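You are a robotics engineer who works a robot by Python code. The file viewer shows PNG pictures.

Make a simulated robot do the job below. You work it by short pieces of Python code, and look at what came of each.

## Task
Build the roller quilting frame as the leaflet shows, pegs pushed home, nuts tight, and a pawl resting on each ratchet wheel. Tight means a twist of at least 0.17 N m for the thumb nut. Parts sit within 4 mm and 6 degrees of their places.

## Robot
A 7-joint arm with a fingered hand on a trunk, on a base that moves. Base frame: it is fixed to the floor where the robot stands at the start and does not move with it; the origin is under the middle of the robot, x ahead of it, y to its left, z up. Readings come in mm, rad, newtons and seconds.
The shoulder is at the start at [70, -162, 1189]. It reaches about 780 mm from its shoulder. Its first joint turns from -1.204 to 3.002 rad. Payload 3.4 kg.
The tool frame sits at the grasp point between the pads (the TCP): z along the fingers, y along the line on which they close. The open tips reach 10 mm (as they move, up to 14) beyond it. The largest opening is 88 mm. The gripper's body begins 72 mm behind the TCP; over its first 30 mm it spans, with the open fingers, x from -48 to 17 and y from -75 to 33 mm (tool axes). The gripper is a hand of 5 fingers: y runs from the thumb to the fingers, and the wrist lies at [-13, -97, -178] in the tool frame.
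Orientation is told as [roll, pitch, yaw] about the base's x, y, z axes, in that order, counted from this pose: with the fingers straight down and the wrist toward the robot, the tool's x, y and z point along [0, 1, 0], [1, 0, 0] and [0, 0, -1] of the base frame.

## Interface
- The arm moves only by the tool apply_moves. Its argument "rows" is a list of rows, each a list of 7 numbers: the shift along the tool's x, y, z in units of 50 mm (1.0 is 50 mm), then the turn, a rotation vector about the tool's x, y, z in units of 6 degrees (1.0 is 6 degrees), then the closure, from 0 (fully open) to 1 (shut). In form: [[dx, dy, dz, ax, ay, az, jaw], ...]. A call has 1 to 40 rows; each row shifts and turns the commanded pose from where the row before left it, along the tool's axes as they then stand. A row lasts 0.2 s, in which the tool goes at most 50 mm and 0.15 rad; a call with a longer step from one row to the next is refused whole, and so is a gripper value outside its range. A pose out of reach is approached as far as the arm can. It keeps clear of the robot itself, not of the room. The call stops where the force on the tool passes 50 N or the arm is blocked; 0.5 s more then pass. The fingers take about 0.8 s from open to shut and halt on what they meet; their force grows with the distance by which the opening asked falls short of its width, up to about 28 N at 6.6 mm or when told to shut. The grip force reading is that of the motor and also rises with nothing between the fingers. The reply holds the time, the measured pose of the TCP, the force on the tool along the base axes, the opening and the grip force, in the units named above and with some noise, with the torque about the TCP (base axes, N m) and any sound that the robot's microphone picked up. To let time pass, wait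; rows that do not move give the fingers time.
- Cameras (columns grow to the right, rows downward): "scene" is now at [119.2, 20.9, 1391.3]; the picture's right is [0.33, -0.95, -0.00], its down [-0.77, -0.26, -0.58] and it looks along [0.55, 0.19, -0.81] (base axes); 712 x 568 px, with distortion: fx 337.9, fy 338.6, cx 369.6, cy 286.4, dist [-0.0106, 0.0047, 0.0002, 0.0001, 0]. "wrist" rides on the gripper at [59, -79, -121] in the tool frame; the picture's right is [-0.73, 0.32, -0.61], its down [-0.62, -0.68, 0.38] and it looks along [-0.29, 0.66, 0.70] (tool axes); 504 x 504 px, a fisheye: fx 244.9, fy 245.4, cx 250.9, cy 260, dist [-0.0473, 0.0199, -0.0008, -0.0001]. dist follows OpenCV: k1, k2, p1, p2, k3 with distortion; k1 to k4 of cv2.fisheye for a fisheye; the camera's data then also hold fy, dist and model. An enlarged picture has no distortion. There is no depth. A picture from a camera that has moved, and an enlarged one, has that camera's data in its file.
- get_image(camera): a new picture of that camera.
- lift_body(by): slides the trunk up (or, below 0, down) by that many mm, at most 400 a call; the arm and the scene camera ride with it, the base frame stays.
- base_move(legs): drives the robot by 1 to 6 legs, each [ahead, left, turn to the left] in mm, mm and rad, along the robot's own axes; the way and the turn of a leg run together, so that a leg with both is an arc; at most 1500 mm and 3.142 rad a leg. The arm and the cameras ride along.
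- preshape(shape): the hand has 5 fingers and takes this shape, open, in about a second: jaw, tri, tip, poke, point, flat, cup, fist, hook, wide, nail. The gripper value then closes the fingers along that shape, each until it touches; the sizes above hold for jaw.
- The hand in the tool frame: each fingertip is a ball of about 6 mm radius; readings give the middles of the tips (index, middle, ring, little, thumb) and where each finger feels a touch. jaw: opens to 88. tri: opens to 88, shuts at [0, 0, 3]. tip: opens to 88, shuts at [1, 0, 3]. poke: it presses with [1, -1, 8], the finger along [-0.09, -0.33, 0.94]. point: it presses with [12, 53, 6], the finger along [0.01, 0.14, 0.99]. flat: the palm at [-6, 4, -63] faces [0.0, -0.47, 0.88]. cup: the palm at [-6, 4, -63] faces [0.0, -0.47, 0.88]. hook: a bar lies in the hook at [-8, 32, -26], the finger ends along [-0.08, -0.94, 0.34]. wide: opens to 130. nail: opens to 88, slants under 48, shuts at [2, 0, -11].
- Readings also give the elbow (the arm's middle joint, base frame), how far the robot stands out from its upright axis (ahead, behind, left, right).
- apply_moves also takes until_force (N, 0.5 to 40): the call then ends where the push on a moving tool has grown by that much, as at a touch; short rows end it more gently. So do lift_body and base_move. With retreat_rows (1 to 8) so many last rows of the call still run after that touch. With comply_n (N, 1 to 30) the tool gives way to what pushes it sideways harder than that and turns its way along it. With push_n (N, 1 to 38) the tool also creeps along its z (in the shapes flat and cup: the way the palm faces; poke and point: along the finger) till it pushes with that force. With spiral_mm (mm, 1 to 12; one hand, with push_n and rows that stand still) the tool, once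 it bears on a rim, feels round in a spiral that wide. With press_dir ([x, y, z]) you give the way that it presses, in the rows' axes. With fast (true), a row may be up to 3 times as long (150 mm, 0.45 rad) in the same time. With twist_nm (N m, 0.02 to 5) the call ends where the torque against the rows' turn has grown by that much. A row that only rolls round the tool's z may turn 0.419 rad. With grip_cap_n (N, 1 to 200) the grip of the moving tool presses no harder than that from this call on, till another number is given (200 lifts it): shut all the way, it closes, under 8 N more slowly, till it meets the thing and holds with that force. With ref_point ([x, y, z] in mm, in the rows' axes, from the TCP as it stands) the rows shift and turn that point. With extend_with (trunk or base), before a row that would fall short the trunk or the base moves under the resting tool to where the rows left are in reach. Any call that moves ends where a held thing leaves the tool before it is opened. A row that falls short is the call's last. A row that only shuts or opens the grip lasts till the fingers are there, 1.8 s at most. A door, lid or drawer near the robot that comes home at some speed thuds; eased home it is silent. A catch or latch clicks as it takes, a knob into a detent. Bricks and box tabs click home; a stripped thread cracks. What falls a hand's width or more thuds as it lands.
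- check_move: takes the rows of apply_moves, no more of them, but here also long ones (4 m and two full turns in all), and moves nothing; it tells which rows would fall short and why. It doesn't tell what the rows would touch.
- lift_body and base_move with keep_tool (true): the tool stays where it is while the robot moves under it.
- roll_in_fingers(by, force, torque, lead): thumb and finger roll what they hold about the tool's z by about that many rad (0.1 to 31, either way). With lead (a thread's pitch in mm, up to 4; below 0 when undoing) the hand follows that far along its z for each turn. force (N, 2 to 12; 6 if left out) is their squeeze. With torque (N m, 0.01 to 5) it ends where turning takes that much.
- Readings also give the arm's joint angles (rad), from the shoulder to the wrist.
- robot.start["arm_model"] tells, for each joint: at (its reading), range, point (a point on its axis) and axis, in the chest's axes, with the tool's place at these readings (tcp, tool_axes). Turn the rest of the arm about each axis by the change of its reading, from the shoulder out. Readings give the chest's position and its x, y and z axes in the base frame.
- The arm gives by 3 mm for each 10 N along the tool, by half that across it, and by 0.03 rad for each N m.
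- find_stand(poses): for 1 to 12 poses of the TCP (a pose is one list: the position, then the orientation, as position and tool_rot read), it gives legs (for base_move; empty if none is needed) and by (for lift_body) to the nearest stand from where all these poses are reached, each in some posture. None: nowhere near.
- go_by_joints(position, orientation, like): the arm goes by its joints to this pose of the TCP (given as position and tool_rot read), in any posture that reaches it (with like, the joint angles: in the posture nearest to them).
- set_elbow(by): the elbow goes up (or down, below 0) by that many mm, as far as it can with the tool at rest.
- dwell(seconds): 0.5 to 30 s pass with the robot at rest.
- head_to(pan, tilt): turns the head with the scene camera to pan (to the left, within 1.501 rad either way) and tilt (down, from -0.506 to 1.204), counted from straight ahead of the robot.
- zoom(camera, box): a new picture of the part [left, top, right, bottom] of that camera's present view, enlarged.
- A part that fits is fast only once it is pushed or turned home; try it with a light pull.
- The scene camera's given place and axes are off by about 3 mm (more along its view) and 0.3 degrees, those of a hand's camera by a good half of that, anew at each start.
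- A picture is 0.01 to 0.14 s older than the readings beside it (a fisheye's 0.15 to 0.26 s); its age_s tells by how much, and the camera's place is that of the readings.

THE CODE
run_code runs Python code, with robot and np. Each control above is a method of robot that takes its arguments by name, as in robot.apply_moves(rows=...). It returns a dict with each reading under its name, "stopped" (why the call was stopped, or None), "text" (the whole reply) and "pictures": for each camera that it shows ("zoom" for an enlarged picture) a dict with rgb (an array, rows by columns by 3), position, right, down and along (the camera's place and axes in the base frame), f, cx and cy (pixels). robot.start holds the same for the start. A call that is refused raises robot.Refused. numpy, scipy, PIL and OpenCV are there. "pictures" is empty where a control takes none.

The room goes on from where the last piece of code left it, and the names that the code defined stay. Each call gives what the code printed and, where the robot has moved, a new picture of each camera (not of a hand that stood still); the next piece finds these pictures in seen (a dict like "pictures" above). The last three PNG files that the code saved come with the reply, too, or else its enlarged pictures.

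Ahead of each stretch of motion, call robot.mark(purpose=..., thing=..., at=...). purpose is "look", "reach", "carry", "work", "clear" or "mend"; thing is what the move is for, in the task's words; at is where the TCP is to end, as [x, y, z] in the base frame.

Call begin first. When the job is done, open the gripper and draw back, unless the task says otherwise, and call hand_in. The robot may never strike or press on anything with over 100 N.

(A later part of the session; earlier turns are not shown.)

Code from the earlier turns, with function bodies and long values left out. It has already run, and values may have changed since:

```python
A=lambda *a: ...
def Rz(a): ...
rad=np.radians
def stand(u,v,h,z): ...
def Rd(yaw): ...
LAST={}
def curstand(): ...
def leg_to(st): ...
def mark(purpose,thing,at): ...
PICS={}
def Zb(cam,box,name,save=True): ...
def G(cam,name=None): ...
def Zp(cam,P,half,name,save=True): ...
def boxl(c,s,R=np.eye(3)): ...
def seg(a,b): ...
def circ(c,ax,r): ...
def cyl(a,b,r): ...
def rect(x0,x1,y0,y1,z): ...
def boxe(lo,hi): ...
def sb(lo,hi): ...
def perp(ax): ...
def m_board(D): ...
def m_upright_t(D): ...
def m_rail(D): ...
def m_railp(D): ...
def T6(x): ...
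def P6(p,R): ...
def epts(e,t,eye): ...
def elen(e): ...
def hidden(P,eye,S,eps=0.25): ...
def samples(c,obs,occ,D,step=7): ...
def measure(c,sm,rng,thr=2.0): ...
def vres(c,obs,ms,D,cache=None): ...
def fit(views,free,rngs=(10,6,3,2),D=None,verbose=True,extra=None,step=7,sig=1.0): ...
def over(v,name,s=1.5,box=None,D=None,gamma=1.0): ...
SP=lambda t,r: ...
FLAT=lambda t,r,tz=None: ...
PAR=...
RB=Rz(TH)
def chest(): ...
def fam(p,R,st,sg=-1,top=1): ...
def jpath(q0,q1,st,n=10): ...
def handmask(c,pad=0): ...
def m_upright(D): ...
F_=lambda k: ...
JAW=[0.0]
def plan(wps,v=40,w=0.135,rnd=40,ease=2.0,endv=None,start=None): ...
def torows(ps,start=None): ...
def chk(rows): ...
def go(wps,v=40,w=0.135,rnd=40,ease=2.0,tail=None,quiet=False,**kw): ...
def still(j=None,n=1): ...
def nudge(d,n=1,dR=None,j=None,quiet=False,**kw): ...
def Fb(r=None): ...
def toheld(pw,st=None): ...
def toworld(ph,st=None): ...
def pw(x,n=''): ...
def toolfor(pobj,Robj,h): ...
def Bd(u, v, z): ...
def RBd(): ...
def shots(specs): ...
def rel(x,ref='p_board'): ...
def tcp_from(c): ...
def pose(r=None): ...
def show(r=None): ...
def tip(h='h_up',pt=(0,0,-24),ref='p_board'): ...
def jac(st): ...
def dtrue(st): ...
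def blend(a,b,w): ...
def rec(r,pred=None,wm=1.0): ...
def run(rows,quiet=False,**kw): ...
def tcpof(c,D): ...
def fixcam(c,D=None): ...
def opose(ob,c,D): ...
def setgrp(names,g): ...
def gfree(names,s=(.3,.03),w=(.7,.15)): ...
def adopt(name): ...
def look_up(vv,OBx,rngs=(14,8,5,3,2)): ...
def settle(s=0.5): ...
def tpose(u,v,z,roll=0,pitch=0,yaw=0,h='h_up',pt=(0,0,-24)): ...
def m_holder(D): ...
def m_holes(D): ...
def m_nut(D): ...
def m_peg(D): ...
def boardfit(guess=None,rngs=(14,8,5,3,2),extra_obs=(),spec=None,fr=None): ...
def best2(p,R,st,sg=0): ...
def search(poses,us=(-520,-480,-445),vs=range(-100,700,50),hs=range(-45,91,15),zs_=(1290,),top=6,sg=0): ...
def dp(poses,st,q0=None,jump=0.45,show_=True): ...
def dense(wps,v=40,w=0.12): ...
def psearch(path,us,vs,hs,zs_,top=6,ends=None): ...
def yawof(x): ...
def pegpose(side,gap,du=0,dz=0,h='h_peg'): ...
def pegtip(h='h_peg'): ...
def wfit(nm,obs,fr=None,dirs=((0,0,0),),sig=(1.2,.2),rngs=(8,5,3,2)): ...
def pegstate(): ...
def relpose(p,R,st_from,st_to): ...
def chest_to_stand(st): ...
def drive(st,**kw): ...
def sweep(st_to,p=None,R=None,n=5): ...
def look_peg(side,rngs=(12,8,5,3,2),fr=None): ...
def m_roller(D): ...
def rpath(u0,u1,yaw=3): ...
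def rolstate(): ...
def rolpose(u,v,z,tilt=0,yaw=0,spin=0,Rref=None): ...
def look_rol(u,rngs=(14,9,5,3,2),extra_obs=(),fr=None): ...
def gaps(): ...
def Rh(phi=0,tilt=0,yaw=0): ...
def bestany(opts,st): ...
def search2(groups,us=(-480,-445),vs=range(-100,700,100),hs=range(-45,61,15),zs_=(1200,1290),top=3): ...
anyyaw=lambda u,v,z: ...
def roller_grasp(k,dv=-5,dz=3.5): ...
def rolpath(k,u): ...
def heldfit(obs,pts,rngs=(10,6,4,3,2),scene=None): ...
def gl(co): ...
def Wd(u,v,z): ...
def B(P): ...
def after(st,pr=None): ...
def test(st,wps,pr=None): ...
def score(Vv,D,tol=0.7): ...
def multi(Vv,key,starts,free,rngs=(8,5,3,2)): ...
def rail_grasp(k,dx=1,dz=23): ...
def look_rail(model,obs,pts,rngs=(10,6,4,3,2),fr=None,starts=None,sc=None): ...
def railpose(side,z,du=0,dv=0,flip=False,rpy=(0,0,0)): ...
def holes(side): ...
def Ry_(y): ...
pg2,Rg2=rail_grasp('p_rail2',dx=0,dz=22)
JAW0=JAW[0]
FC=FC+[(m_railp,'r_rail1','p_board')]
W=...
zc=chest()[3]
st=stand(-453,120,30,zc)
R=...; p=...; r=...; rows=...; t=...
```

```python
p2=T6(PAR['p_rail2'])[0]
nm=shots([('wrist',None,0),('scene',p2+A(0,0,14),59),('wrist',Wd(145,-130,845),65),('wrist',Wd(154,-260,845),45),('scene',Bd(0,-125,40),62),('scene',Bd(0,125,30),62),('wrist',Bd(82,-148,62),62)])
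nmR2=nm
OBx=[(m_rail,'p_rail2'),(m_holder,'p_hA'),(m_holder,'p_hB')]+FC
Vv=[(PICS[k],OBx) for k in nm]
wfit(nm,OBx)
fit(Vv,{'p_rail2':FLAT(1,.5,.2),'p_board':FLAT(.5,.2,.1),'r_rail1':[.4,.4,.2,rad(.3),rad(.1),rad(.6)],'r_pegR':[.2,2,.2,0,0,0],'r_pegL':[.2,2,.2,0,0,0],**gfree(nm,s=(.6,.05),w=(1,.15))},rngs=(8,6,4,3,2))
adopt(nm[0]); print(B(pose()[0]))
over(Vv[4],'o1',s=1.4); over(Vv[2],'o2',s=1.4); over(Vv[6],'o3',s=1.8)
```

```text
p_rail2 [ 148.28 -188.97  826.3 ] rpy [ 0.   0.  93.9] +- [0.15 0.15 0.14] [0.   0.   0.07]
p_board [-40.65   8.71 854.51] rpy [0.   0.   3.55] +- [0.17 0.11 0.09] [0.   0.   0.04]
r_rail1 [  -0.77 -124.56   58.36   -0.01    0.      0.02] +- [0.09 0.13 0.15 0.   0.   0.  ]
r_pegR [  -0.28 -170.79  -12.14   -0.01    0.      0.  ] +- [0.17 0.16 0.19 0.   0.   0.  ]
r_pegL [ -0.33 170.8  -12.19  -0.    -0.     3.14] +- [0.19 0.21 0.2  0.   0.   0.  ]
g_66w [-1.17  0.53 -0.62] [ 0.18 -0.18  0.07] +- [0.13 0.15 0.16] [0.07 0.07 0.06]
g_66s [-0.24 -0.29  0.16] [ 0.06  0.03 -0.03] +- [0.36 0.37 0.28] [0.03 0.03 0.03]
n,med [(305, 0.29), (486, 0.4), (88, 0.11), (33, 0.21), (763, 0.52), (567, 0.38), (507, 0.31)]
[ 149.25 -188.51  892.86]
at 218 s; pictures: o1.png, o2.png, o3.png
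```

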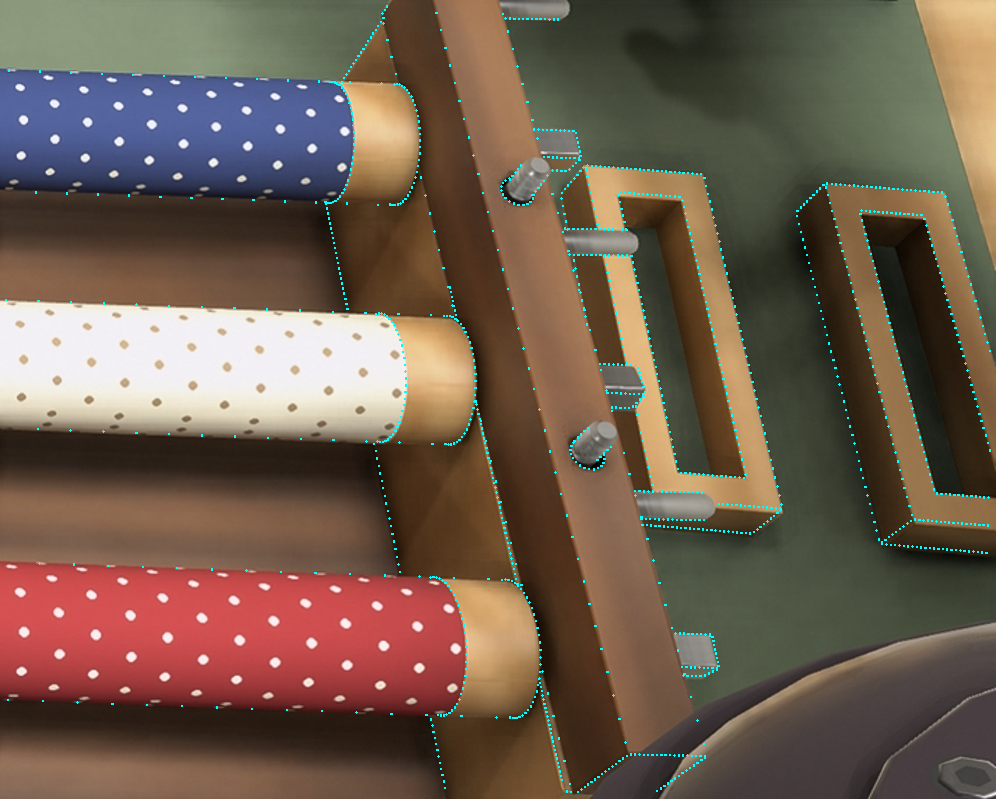

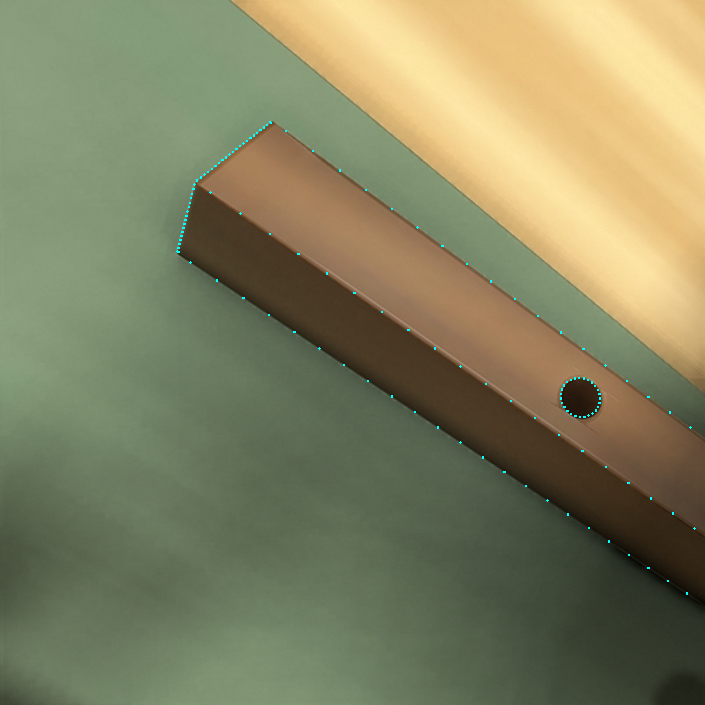

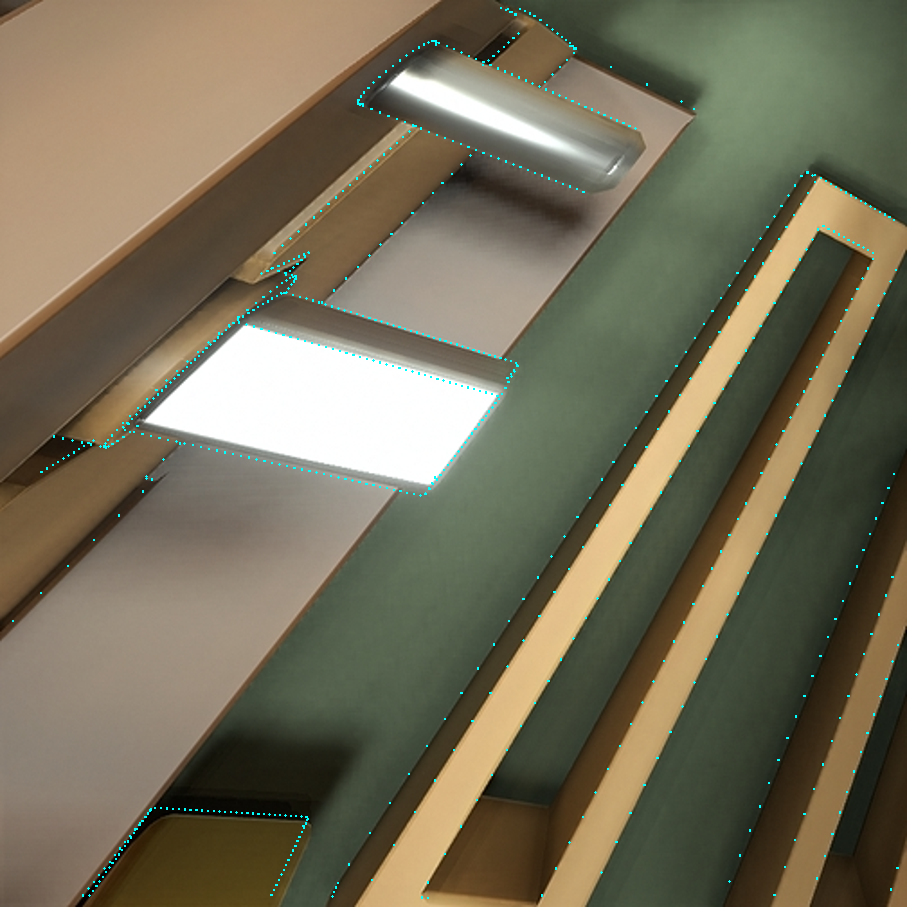

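```python
pg,Rg=rail_grasp('p_rail2',dx=0,dz=22); pg=pg+RB@A(0.9,0,0)
rows=torows(plan([(pg+A(0,0,22),Rg,0.64),(pg,Rg,0.68)],v=14,rnd=10))+still(0.68,1)+still(1,1)
r=run(rows,grip_cap_n=16); print(LAST['fingertips'])
tc=LAST.get('touch')
if not r['stopped'] and 7<LAST['width']<16 and tc and all(tc[i] is not None for i in(0,1,4)):
    PAR['h_rail']=toheld(PAR['p_rail2'])+A(0,-1.8,-.6,0,0,0); print(PAR['h_rail'][:3])
    p,R=pose(); mark('carry','plain cap rail',Bd(0,125,80))
    r=go([(p+A(0,0,60),R,1)],v=16,tail=still(1,2)); print(LAST['fingertips'])
    Vv=look_rail(m_rail,FC+[(m_holder,'p_hA'),(m_holder,'p_hB')],[])
```

```text
t 221.5 B [ 149.17 -188.9   848.23] rpy [0.01 0.02 3.9 ] (read-true [-0.03  0.44 -0.93] ) F [0.25 0.02 0.24] T [-0.01  0.    0.03] w 9.0 g 15.9 q [ 0.72  1.41 -1.64  1.23  0.62 -0.1   1.32] stop: None
    {'touch': [[6.7, 7.4, 4.5], [-7.9, 6.1, 2.7], None, None, [-0.3, -10.6, 1.4]]}
[[5.9, 10.3, 4.4], [-8.0, 9.8, 2.9], [-21.1, -6.5, -51.3], [-29.9, -6.3, -55.7], [0.2, -13.3, 2.0]]
[-0.02 -2.68 21.33]
t 223.8 B [ 149.24 -188.87  908.21] rpy [0.02 0.04 3.89] (read-true [ 0.1  -0.04 -0.41] ) F [ 0.07  0.09 -0.45] T [0.04 0.   0.03] w 7.8 g 16.2 q [ 0.99  1.57 -1.76  1.41  1.02 -0.23  0.89] stop: None
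    {'touch': [[8.1, 6.3, 4.2], [-8.0, 6.6, 2.6], None, None, [0.9, -10.1, 1.9]]}
[[7.8, 9.0, 4.4], [-8.0, 9.8, 2.9], [-20.9, -5.2, -54.0], [-30.0, -6.0, -58.6], [0.2, -13.3, 2.0]]
h_rail [-0.72 -2.77 21.68  3.15 -0.05  0.02] +- [0.07 0.1  0.14 0.   0.   0.  ]
g_67w [-0.13  0.18 -0.54] [0.02 0.01 0.05] +- [0.16 0.2  0.25] [0.1  0.12 0.09]
g_67s [-0.19  0.03 -0.13] [ 0.01  0.03 -0.01] +- [0.26 0.24 0.27] [0.02 0.02 0.02]
n,med [(362, 0.22), (91, 0.17), (44, 0.3), (347, 0.29)]
rail in board [ 174.43 -209.48   31.47] [ 0.49  0.82 92.24]
at 224 s; pictures: scene, wrist, o1.png, o2.png, o3.png
```

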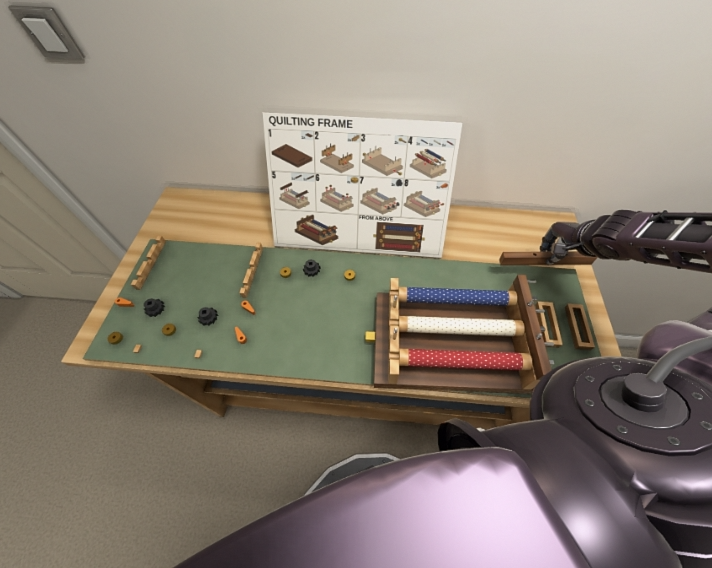

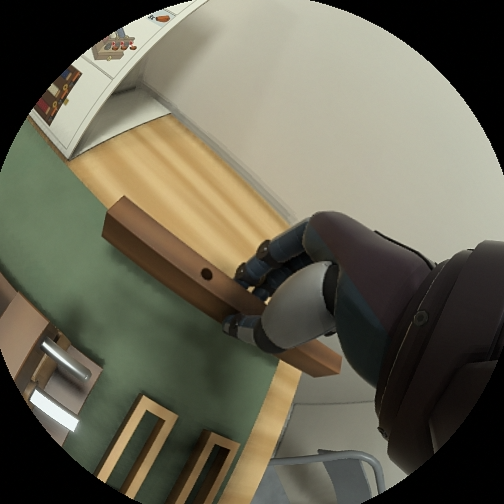

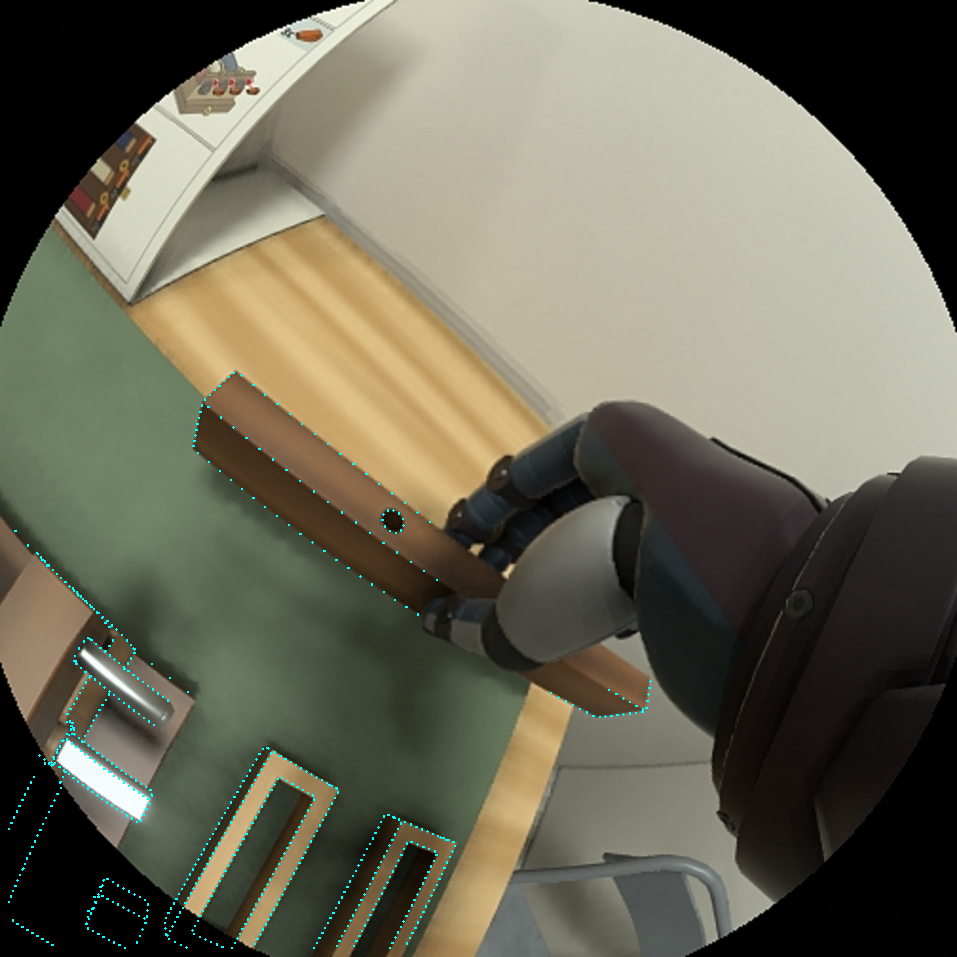

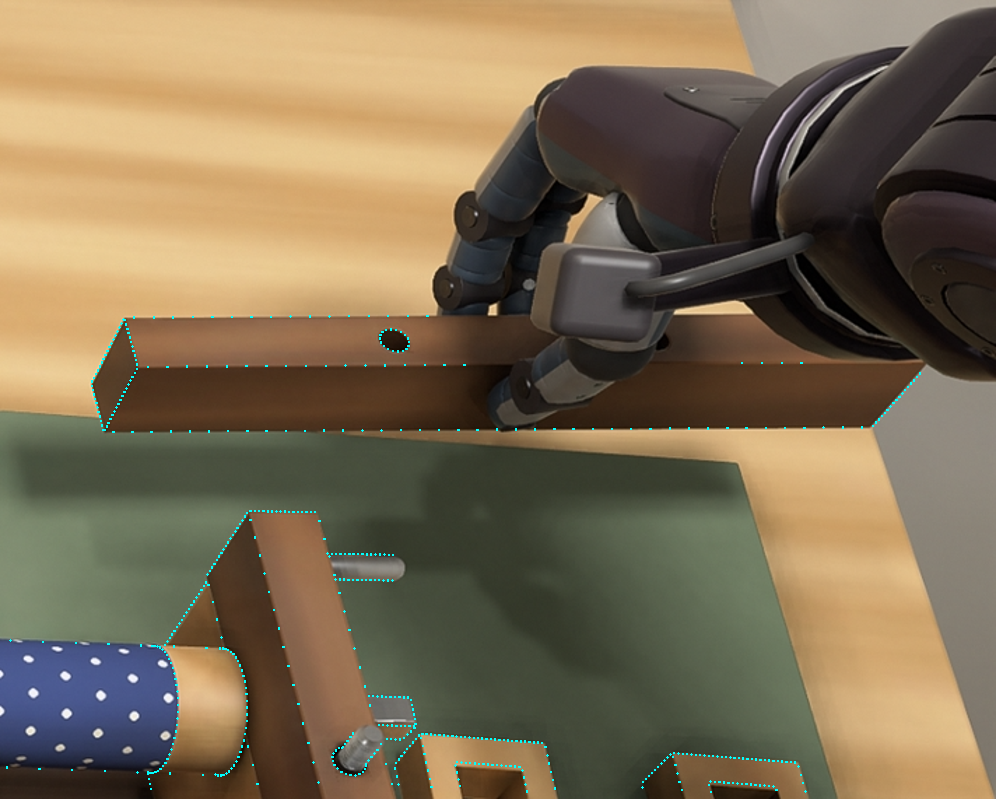

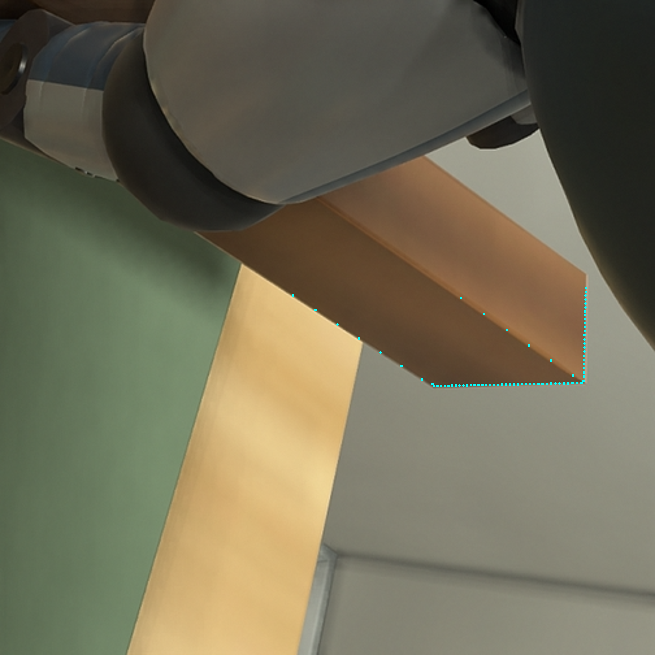

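```python
p,R=pose(); ph,Rq=railpose('L',108,flip=True)
wps=[(p+RB@A(-8,8,95),R,1),(Bd(80,-20,154),blend((p,R),(p,Rq),0.5)[1],1),(ph+A(0,0,22),Rq,1),(ph,Rq,1)]
ps=plan(wps,v=34,w=0.125,rnd=[40,60,20],ease=3); rows=torows(ps)+still(1,2)
hp,hR=T6(PAR['h_rail'])
for q_,Q_,j in ps[::2]: print([B(q_+Q_@(hp+hR@A(x,0,0))).round(0) for x in(-100,100)])
t=chk(rows); print(len(rows),t[:200])
if t.startswith('every row'):
    r=run(rows); print(LAST['fingertips'])
    Vv=look_rail(m_rail,FC,[('wrist',Bd(-20,125,70),55)],fr={'r_upL':([.3,.3,.2,rad(.5),rad(.2),rad(.2)],PAR['r_upL'].copy())},sc=Bd(0,125,90),starts=[(0,0,0,0,0,0),(0,0,0,0,0,2),(0,0,0,0,0,-2)])
    over(Vv[4],'o3',s=1.8); print(holes('L'))
```

```text
[array([ 156., -289.,  894.]), array([136., -90., 891.])]
[array([ 152., -285.,  937.]), array([132., -86., 934.])]
[array([ 145., -258.,  982.]), array([106., -61., 979.])]
[array([ 137., -198.,  985.]), array([ 53., -16., 982.])]
[array([ 126., -131.,  986.]), array([  2.,  25., 985.])]
[array([113., -62., 987.]), array([-45.,  61., 986.])]
[array([ 98.,   3., 986.]), array([-84.,  85., 986.])]
[array([ 78.,  70., 986.]), array([-119.,  106.,  985.])]
[array([ 57., 127., 984.]), array([-143.,  123.,  984.])]
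[array([ 52., 140., 967.]), array([-148.,  128.,  967.])]
22 every row is in reach
fingertips at the last pose, as now bent (base frame): [[509.0, 212.0, 982.0], [524.0, 216.0, 982.0], [542.0, 205.0, 1039.0], [551.0, 206.0, 1044.0], [522.0, 192.0, 983.0]]
t 228.9 B [-47.27 137.01 985.55] rpy [ 1.08 -0.58 91.63] (read-true [0.48 0.26 0.55] ) F [ 0.17  0.15 -0.24] T [ 0.02 -0.02 -0.02] w 7.7 g 16.2 q [ 1.2   1.38 -1.65  2.22  1.44 -0.63 -0.3 ] stop: None
    {'touch': [[7.3, 6.4, 4.3], [-6.8, 6.8, 3.0], None, None, [0.6, -9.9, 1.8]]}
[[6.7, 9.1, 4.6], [-7.2, 10.0, 3.1], [-21.7, -3.7, -54.2], [-30.5, -4.7, -59.6], [0.2, -13.3, 2.0]]
(0, 0, 0, 0, 0, 0) 1292; (0, 0, 0, 0, 0, 2) 1298; (0, 0, 0, 0, 0, -2) 1250; 
h_rail [-0.86 -3.03 21.1  -3.13  0.02 -0.  ] +- [0.08 0.09 0.12 0.   0.   0.  ]
g_68w [-2.3   1.58 -0.18] [-0.02  0.06 -0.02] +- [0.13 0.1  0.18] [0.06 0.08 0.05]
g_68s [-0.17  0.24 -0.06] [0.02 0.02 0.01] +- [0.24 0.22 0.28] [0.02 0.02 0.03]
r_upL [  0.14 125.19   0.39  -0.     0.     0.  ] +- [0.12 0.12 0.16 0.   0.   0.  ]
n,med [(396, 0.34), (371, 0.27), (133, 0.42), (335, 0.49), (458, 0.33)]
rail in board [ -0.1  127.77 109.72] [  0.02  -1.08 178.91]
(array([ -0.33,   3.01, 109.92]), array([ -0.35,   1.7 , 108.74]), array([ 1.03, -0.12]))
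at 229 s; pictures: scene, wrist, o1.png, o2.png, o3.png
```

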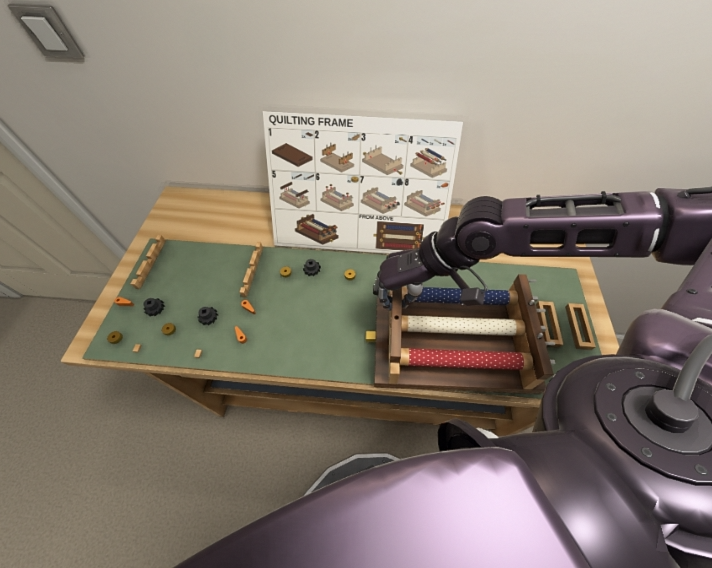

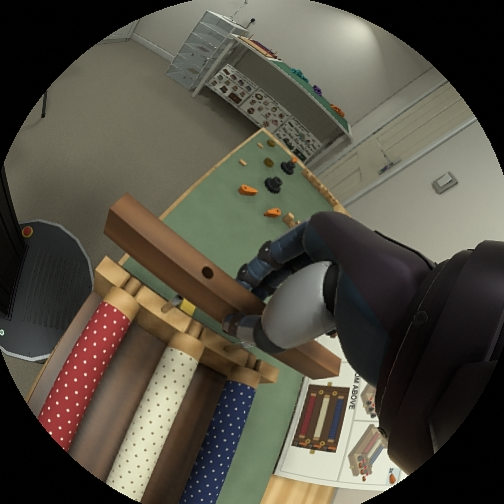

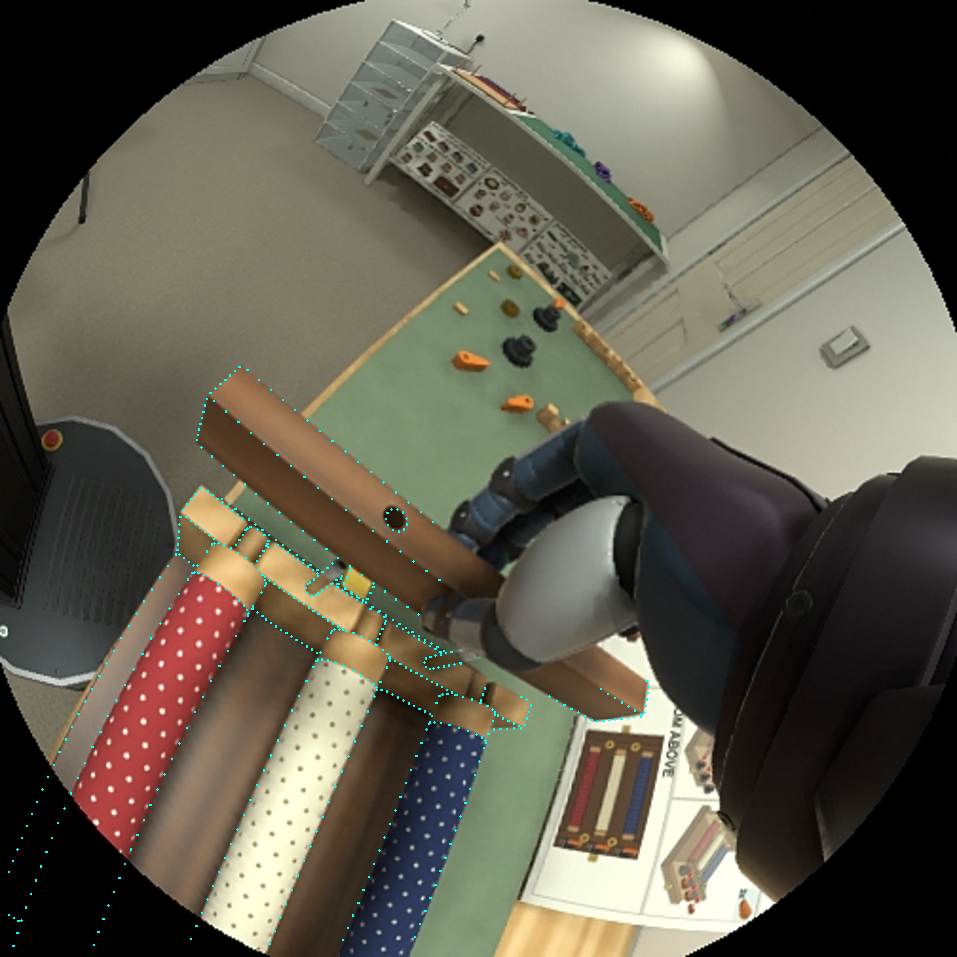

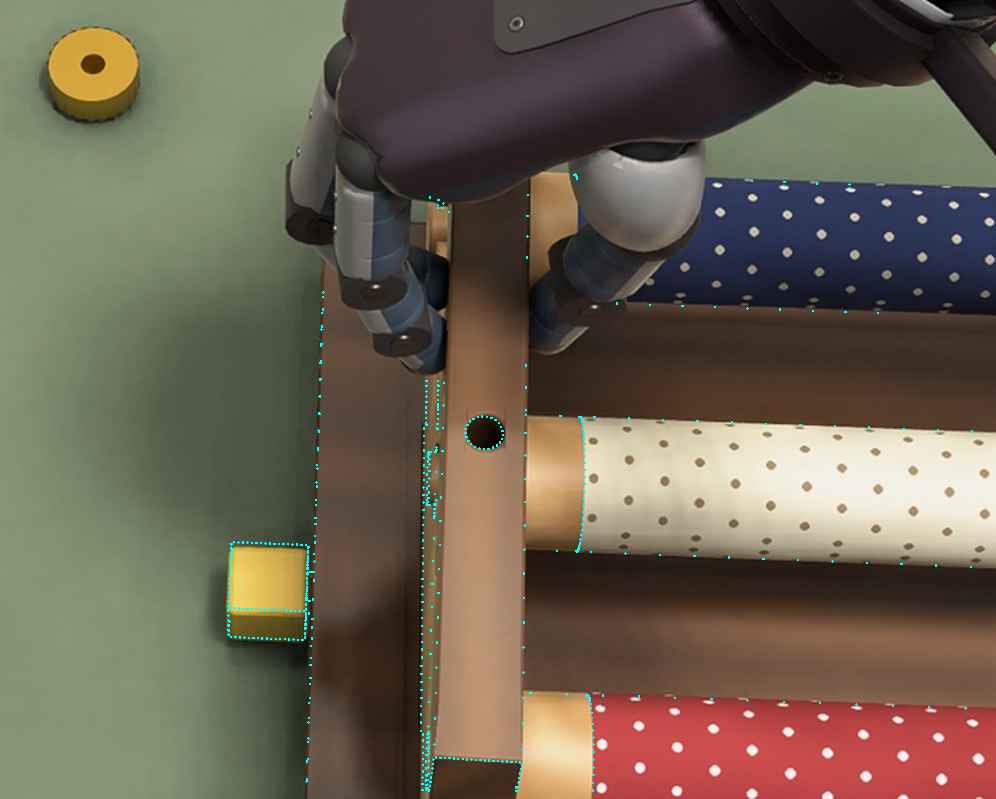

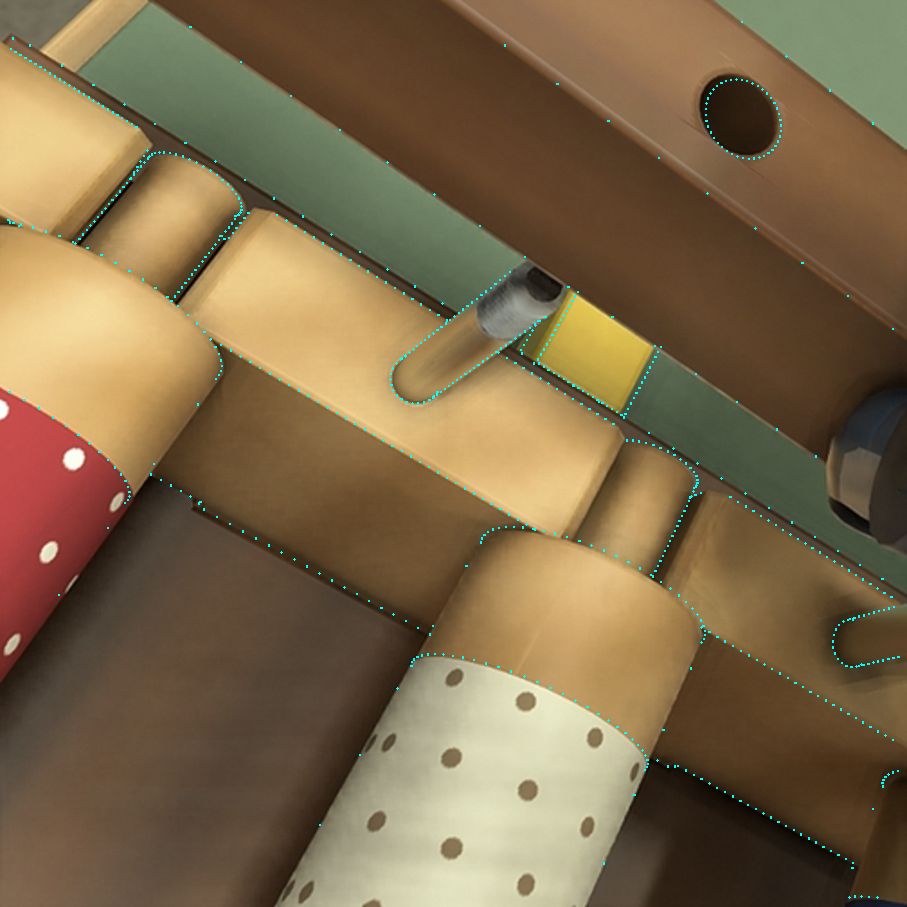

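```python
a=railpose('L',101,du=0.2,dv=0.1,flip=True); m_=railpose('L',85,du=0.2,dv=0.2,flip=True); b=railpose('L',56.5,du=0.2,dv=0.6,flip=True)
rows=torows(plan([(a[0],a[1],1),(m_[0],m_[1],1),(b[0],b[1],1)],v=4.2,w=0.02,rnd=1.5,ease=1))
print(chk(rows)[:60])
r=run(rows,until_force=3); print(holes('L'))
```

```text
every row is in reach
fingertips at the last pose, as now be
t 232.3 B [-48.33 135.42 939.  ] rpy [ 0.16 -0.38 92.63] (read-true [-0.14 -0.25 -0.2 ] ) F [-0.17  0.14  1.  ] T [-0.04 -0.    0.01] w 7.8 g 16.5 q [ 1.09  1.32 -1.7   2.13  1.34 -0.52 -0.32] stop: stopped in row 14: the force on the tool changed by as much as was asked; the commanded pose now lies on the row's line, as far along as the tool got
    {'touch': [[6.6, 6.3, 3.9], [-7.4, 5.7, 2.7], None, None, [1.3, -10.3, 2.7]], 'stopped in row 14': "the force on the tool changed by as much as was asked; the commanded pose now lies on the row's line, as far along as the tool got"}
(array([ 0.74, -1.21, 63.  ]), array([ 0.74, -1.36, 62.95]), array([0.05, 0.1 ]))
at 232 s; pictures: scene, wrist
```

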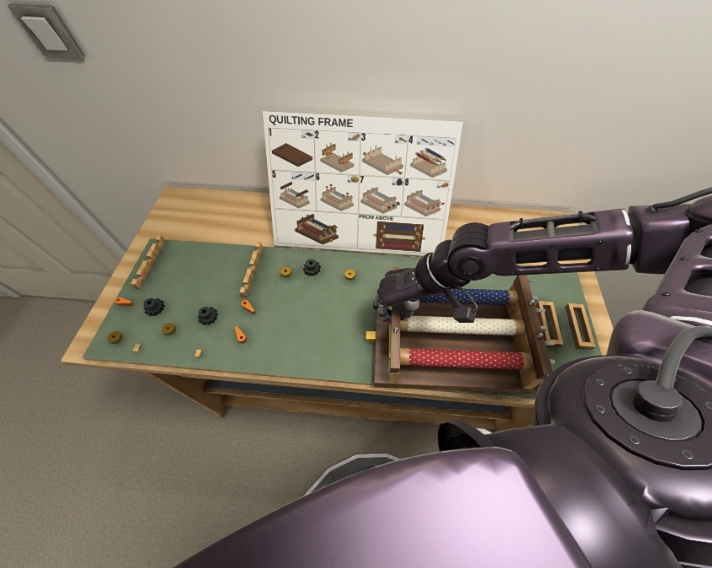

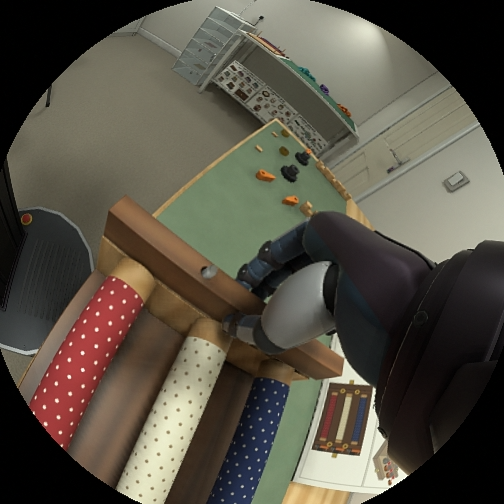

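```python
settle(0.5)
Vv=look_rail(m_rail,FC,[('wrist',Bd(-60,118,65),30),('scene',Bd(-60,120,65),30),('wrist',Bd(66,118,65),25)],sc=Bd(0,125,70),rngs=(8,5,3,2)); print(holes('L'))
over(Vv[4],'o1',s=1.6); over(Vv[6],'o3',s=1.6)
```

```text
h_rail [-1.25 -3.31 21.1  -3.11  0.02 -0.05] +- [0.07 0.07 0.11 0.   0.   0.  ]
g_69w [-0.7   1.15 -0.62] [ 0.01  0.04 -0.06] +- [0.07 0.07 0.13] [0.08 0.08 0.04]
g_69s [-0.17  0.08  0.02] [0.02 0.02 0.02] +- [0.23 0.21 0.27] [0.02 0.02 0.02]
n,med [(225, 0.37), (263, 0.53), (129, 0.41), (296, 0.49), (86, 0.4), (358, 0.53), (71, 0.27)]
rail in board [  0.94 125.06  62.74] [  1.36   1.64 179.59]
(array([ 0.76, -0.  , 61.38]), array([ 0.73, -0.53, 63.33]), array([-1.68,  1.26]))
at 233 s; pictures: scene, wrist, o2.png, o1.png, o3.png
```

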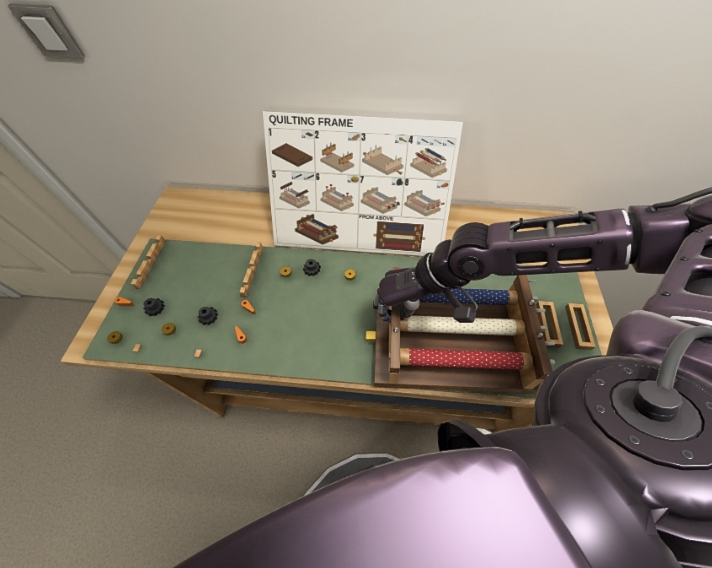

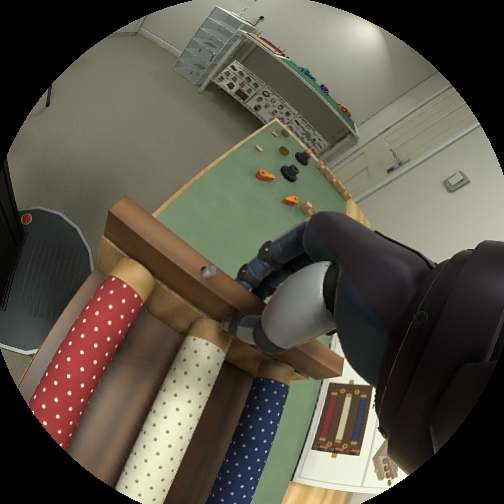

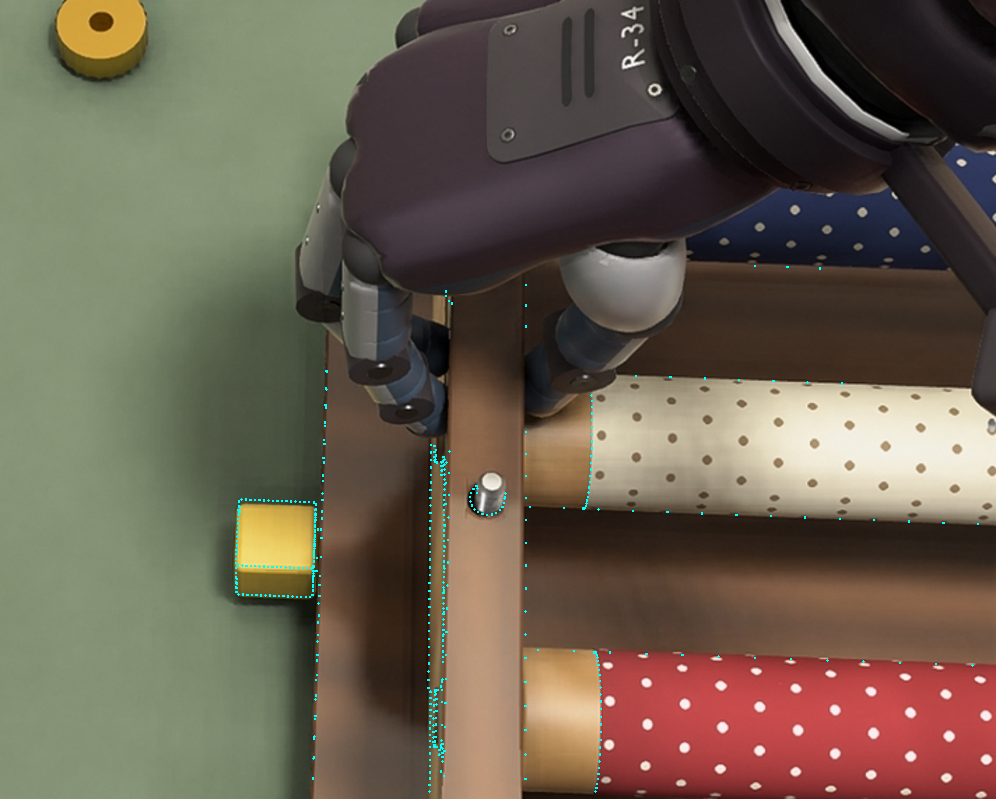

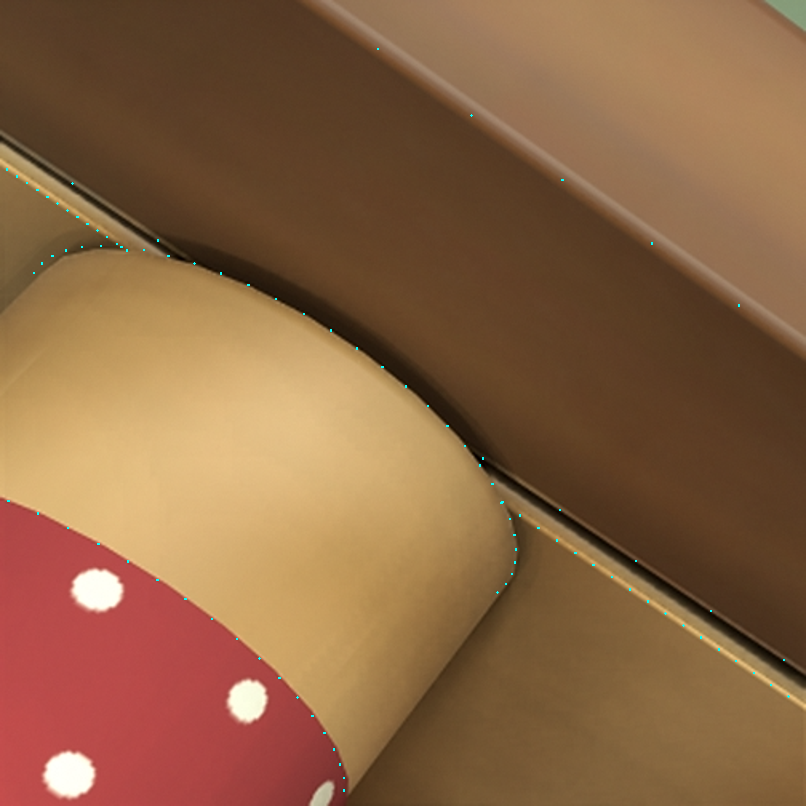

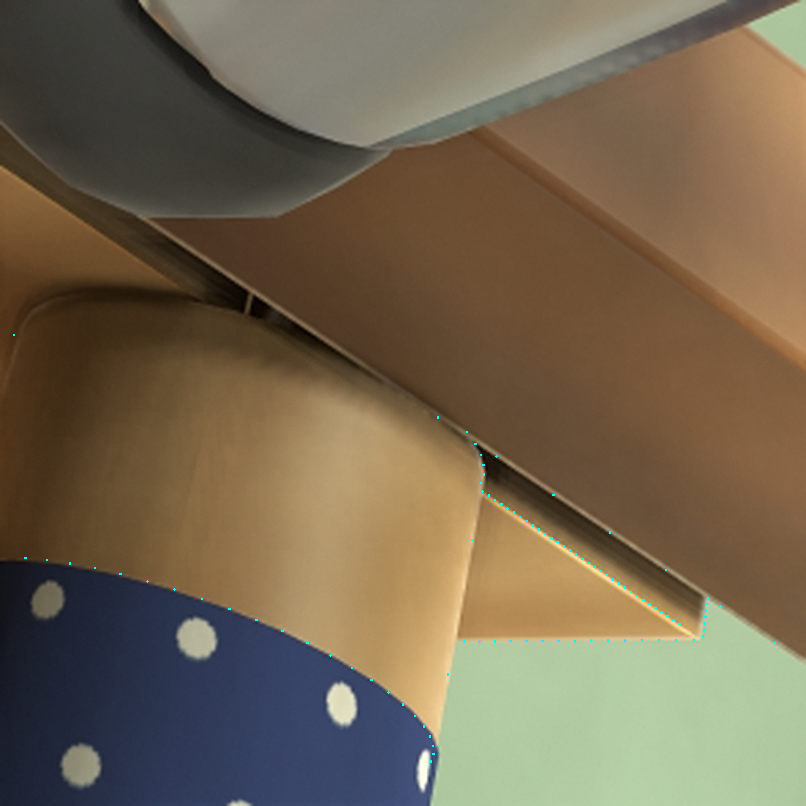

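```python
p,R=pose(); Rn=Rz(rad(2.0))@R; pn=p+RBd()@A(-0.4,1.1,0.6)
ps=[(p+(pn-p)*k/2,blend((p,R),(p,Rn),k/2)[1],1) for k in(1,2)]+[(pn+A(0,0,-1.7*k),Rn,1) for k in range(1,5)]
r=run(torows(ps),until_force=3.5); settle(0.5)
Vv=look_rail(m_rail,FC,[('wrist',Bd(-60,118,65),30),('scene',Bd(-60,120,65),30),('wrist',Bd(66,118,65),25)],sc=Bd(0,125,70),rngs=(12,8,5,3,2),starts=[(0,0,0,0,0,0),(0,0,0,0,1.6,0),(0,0,0,0,-1.6,0),(0,0,0,0,0,1.5)]); print(holes('L'))
over(Vv[4],'o1',s=1.3); over(Vv[6],'o3',s=1.3)
```

```text
t 234.8 B [-47.06 135.52 934.15] rpy [ 0.18 -0.48 94.8 ] (read-true [ 0.06 -0.66 -0.15] ) F [ 1.87 -0.81  2.1 ] T [ 0.    0.   -0.09] w 8.4 g 15.8 q [ 1.09  1.31 -1.7   2.11  1.4  -0.52 -0.41] stop: stopped in row 6: the force on the tool changed by as much as was asked; the commanded pose now lies on the row's line, as far along as the tool got
    {'touch': [[9.3, 6.3, 3.1], [-6.8, 6.2, 3.1], None, None, [0.9, -10.1, 1.8]], 'stopped in row 6': "the force on the tool changed by as much as was asked; the commanded pose now lies on the row's line, as far along as the tool got"}
(0, 0, 0, 0, 0, 0) 868; (0, 0, 0, 0, 1.6, 0) 880; (0, 0, 0, 0, -1.6, 0) 780; (0, 0, 0, 0, 0, 1.5) 916; 
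h_rail [ 0.03 -2.85 21.31 -3.13 -0.01 -0.  ] +- [0.06 0.07 0.1  0.   0.   0.  ]
g_70w [-1.99  1.2   0.34] [-0.03  0.09  0.1 ] +- [0.07 0.06 0.12] [0.07 0.08 0.04]
g_70s [-0.12  0.05 -0.  ] [0.02 0.01 0.01] +- [0.23 0.21 0.27] [0.02 0.02 0.02]
n,med [(221, 0.37), (264, 0.36), (127, 0.47), (294, 0.6), (87, 0.56), (353, 0.42), (84, 0.25)]
rail in board [ -0.21 125.98  58.65] [   0.06   -0.24 -179.18]
(array([-0.4 ,  0.22, 58.37]), array([-0.4 ,  1.12, 58.16]), array([ 0.19, -0.05]))
at 235 s; pictures: scene, wrist, o2.png, o1.png, o3.png
```

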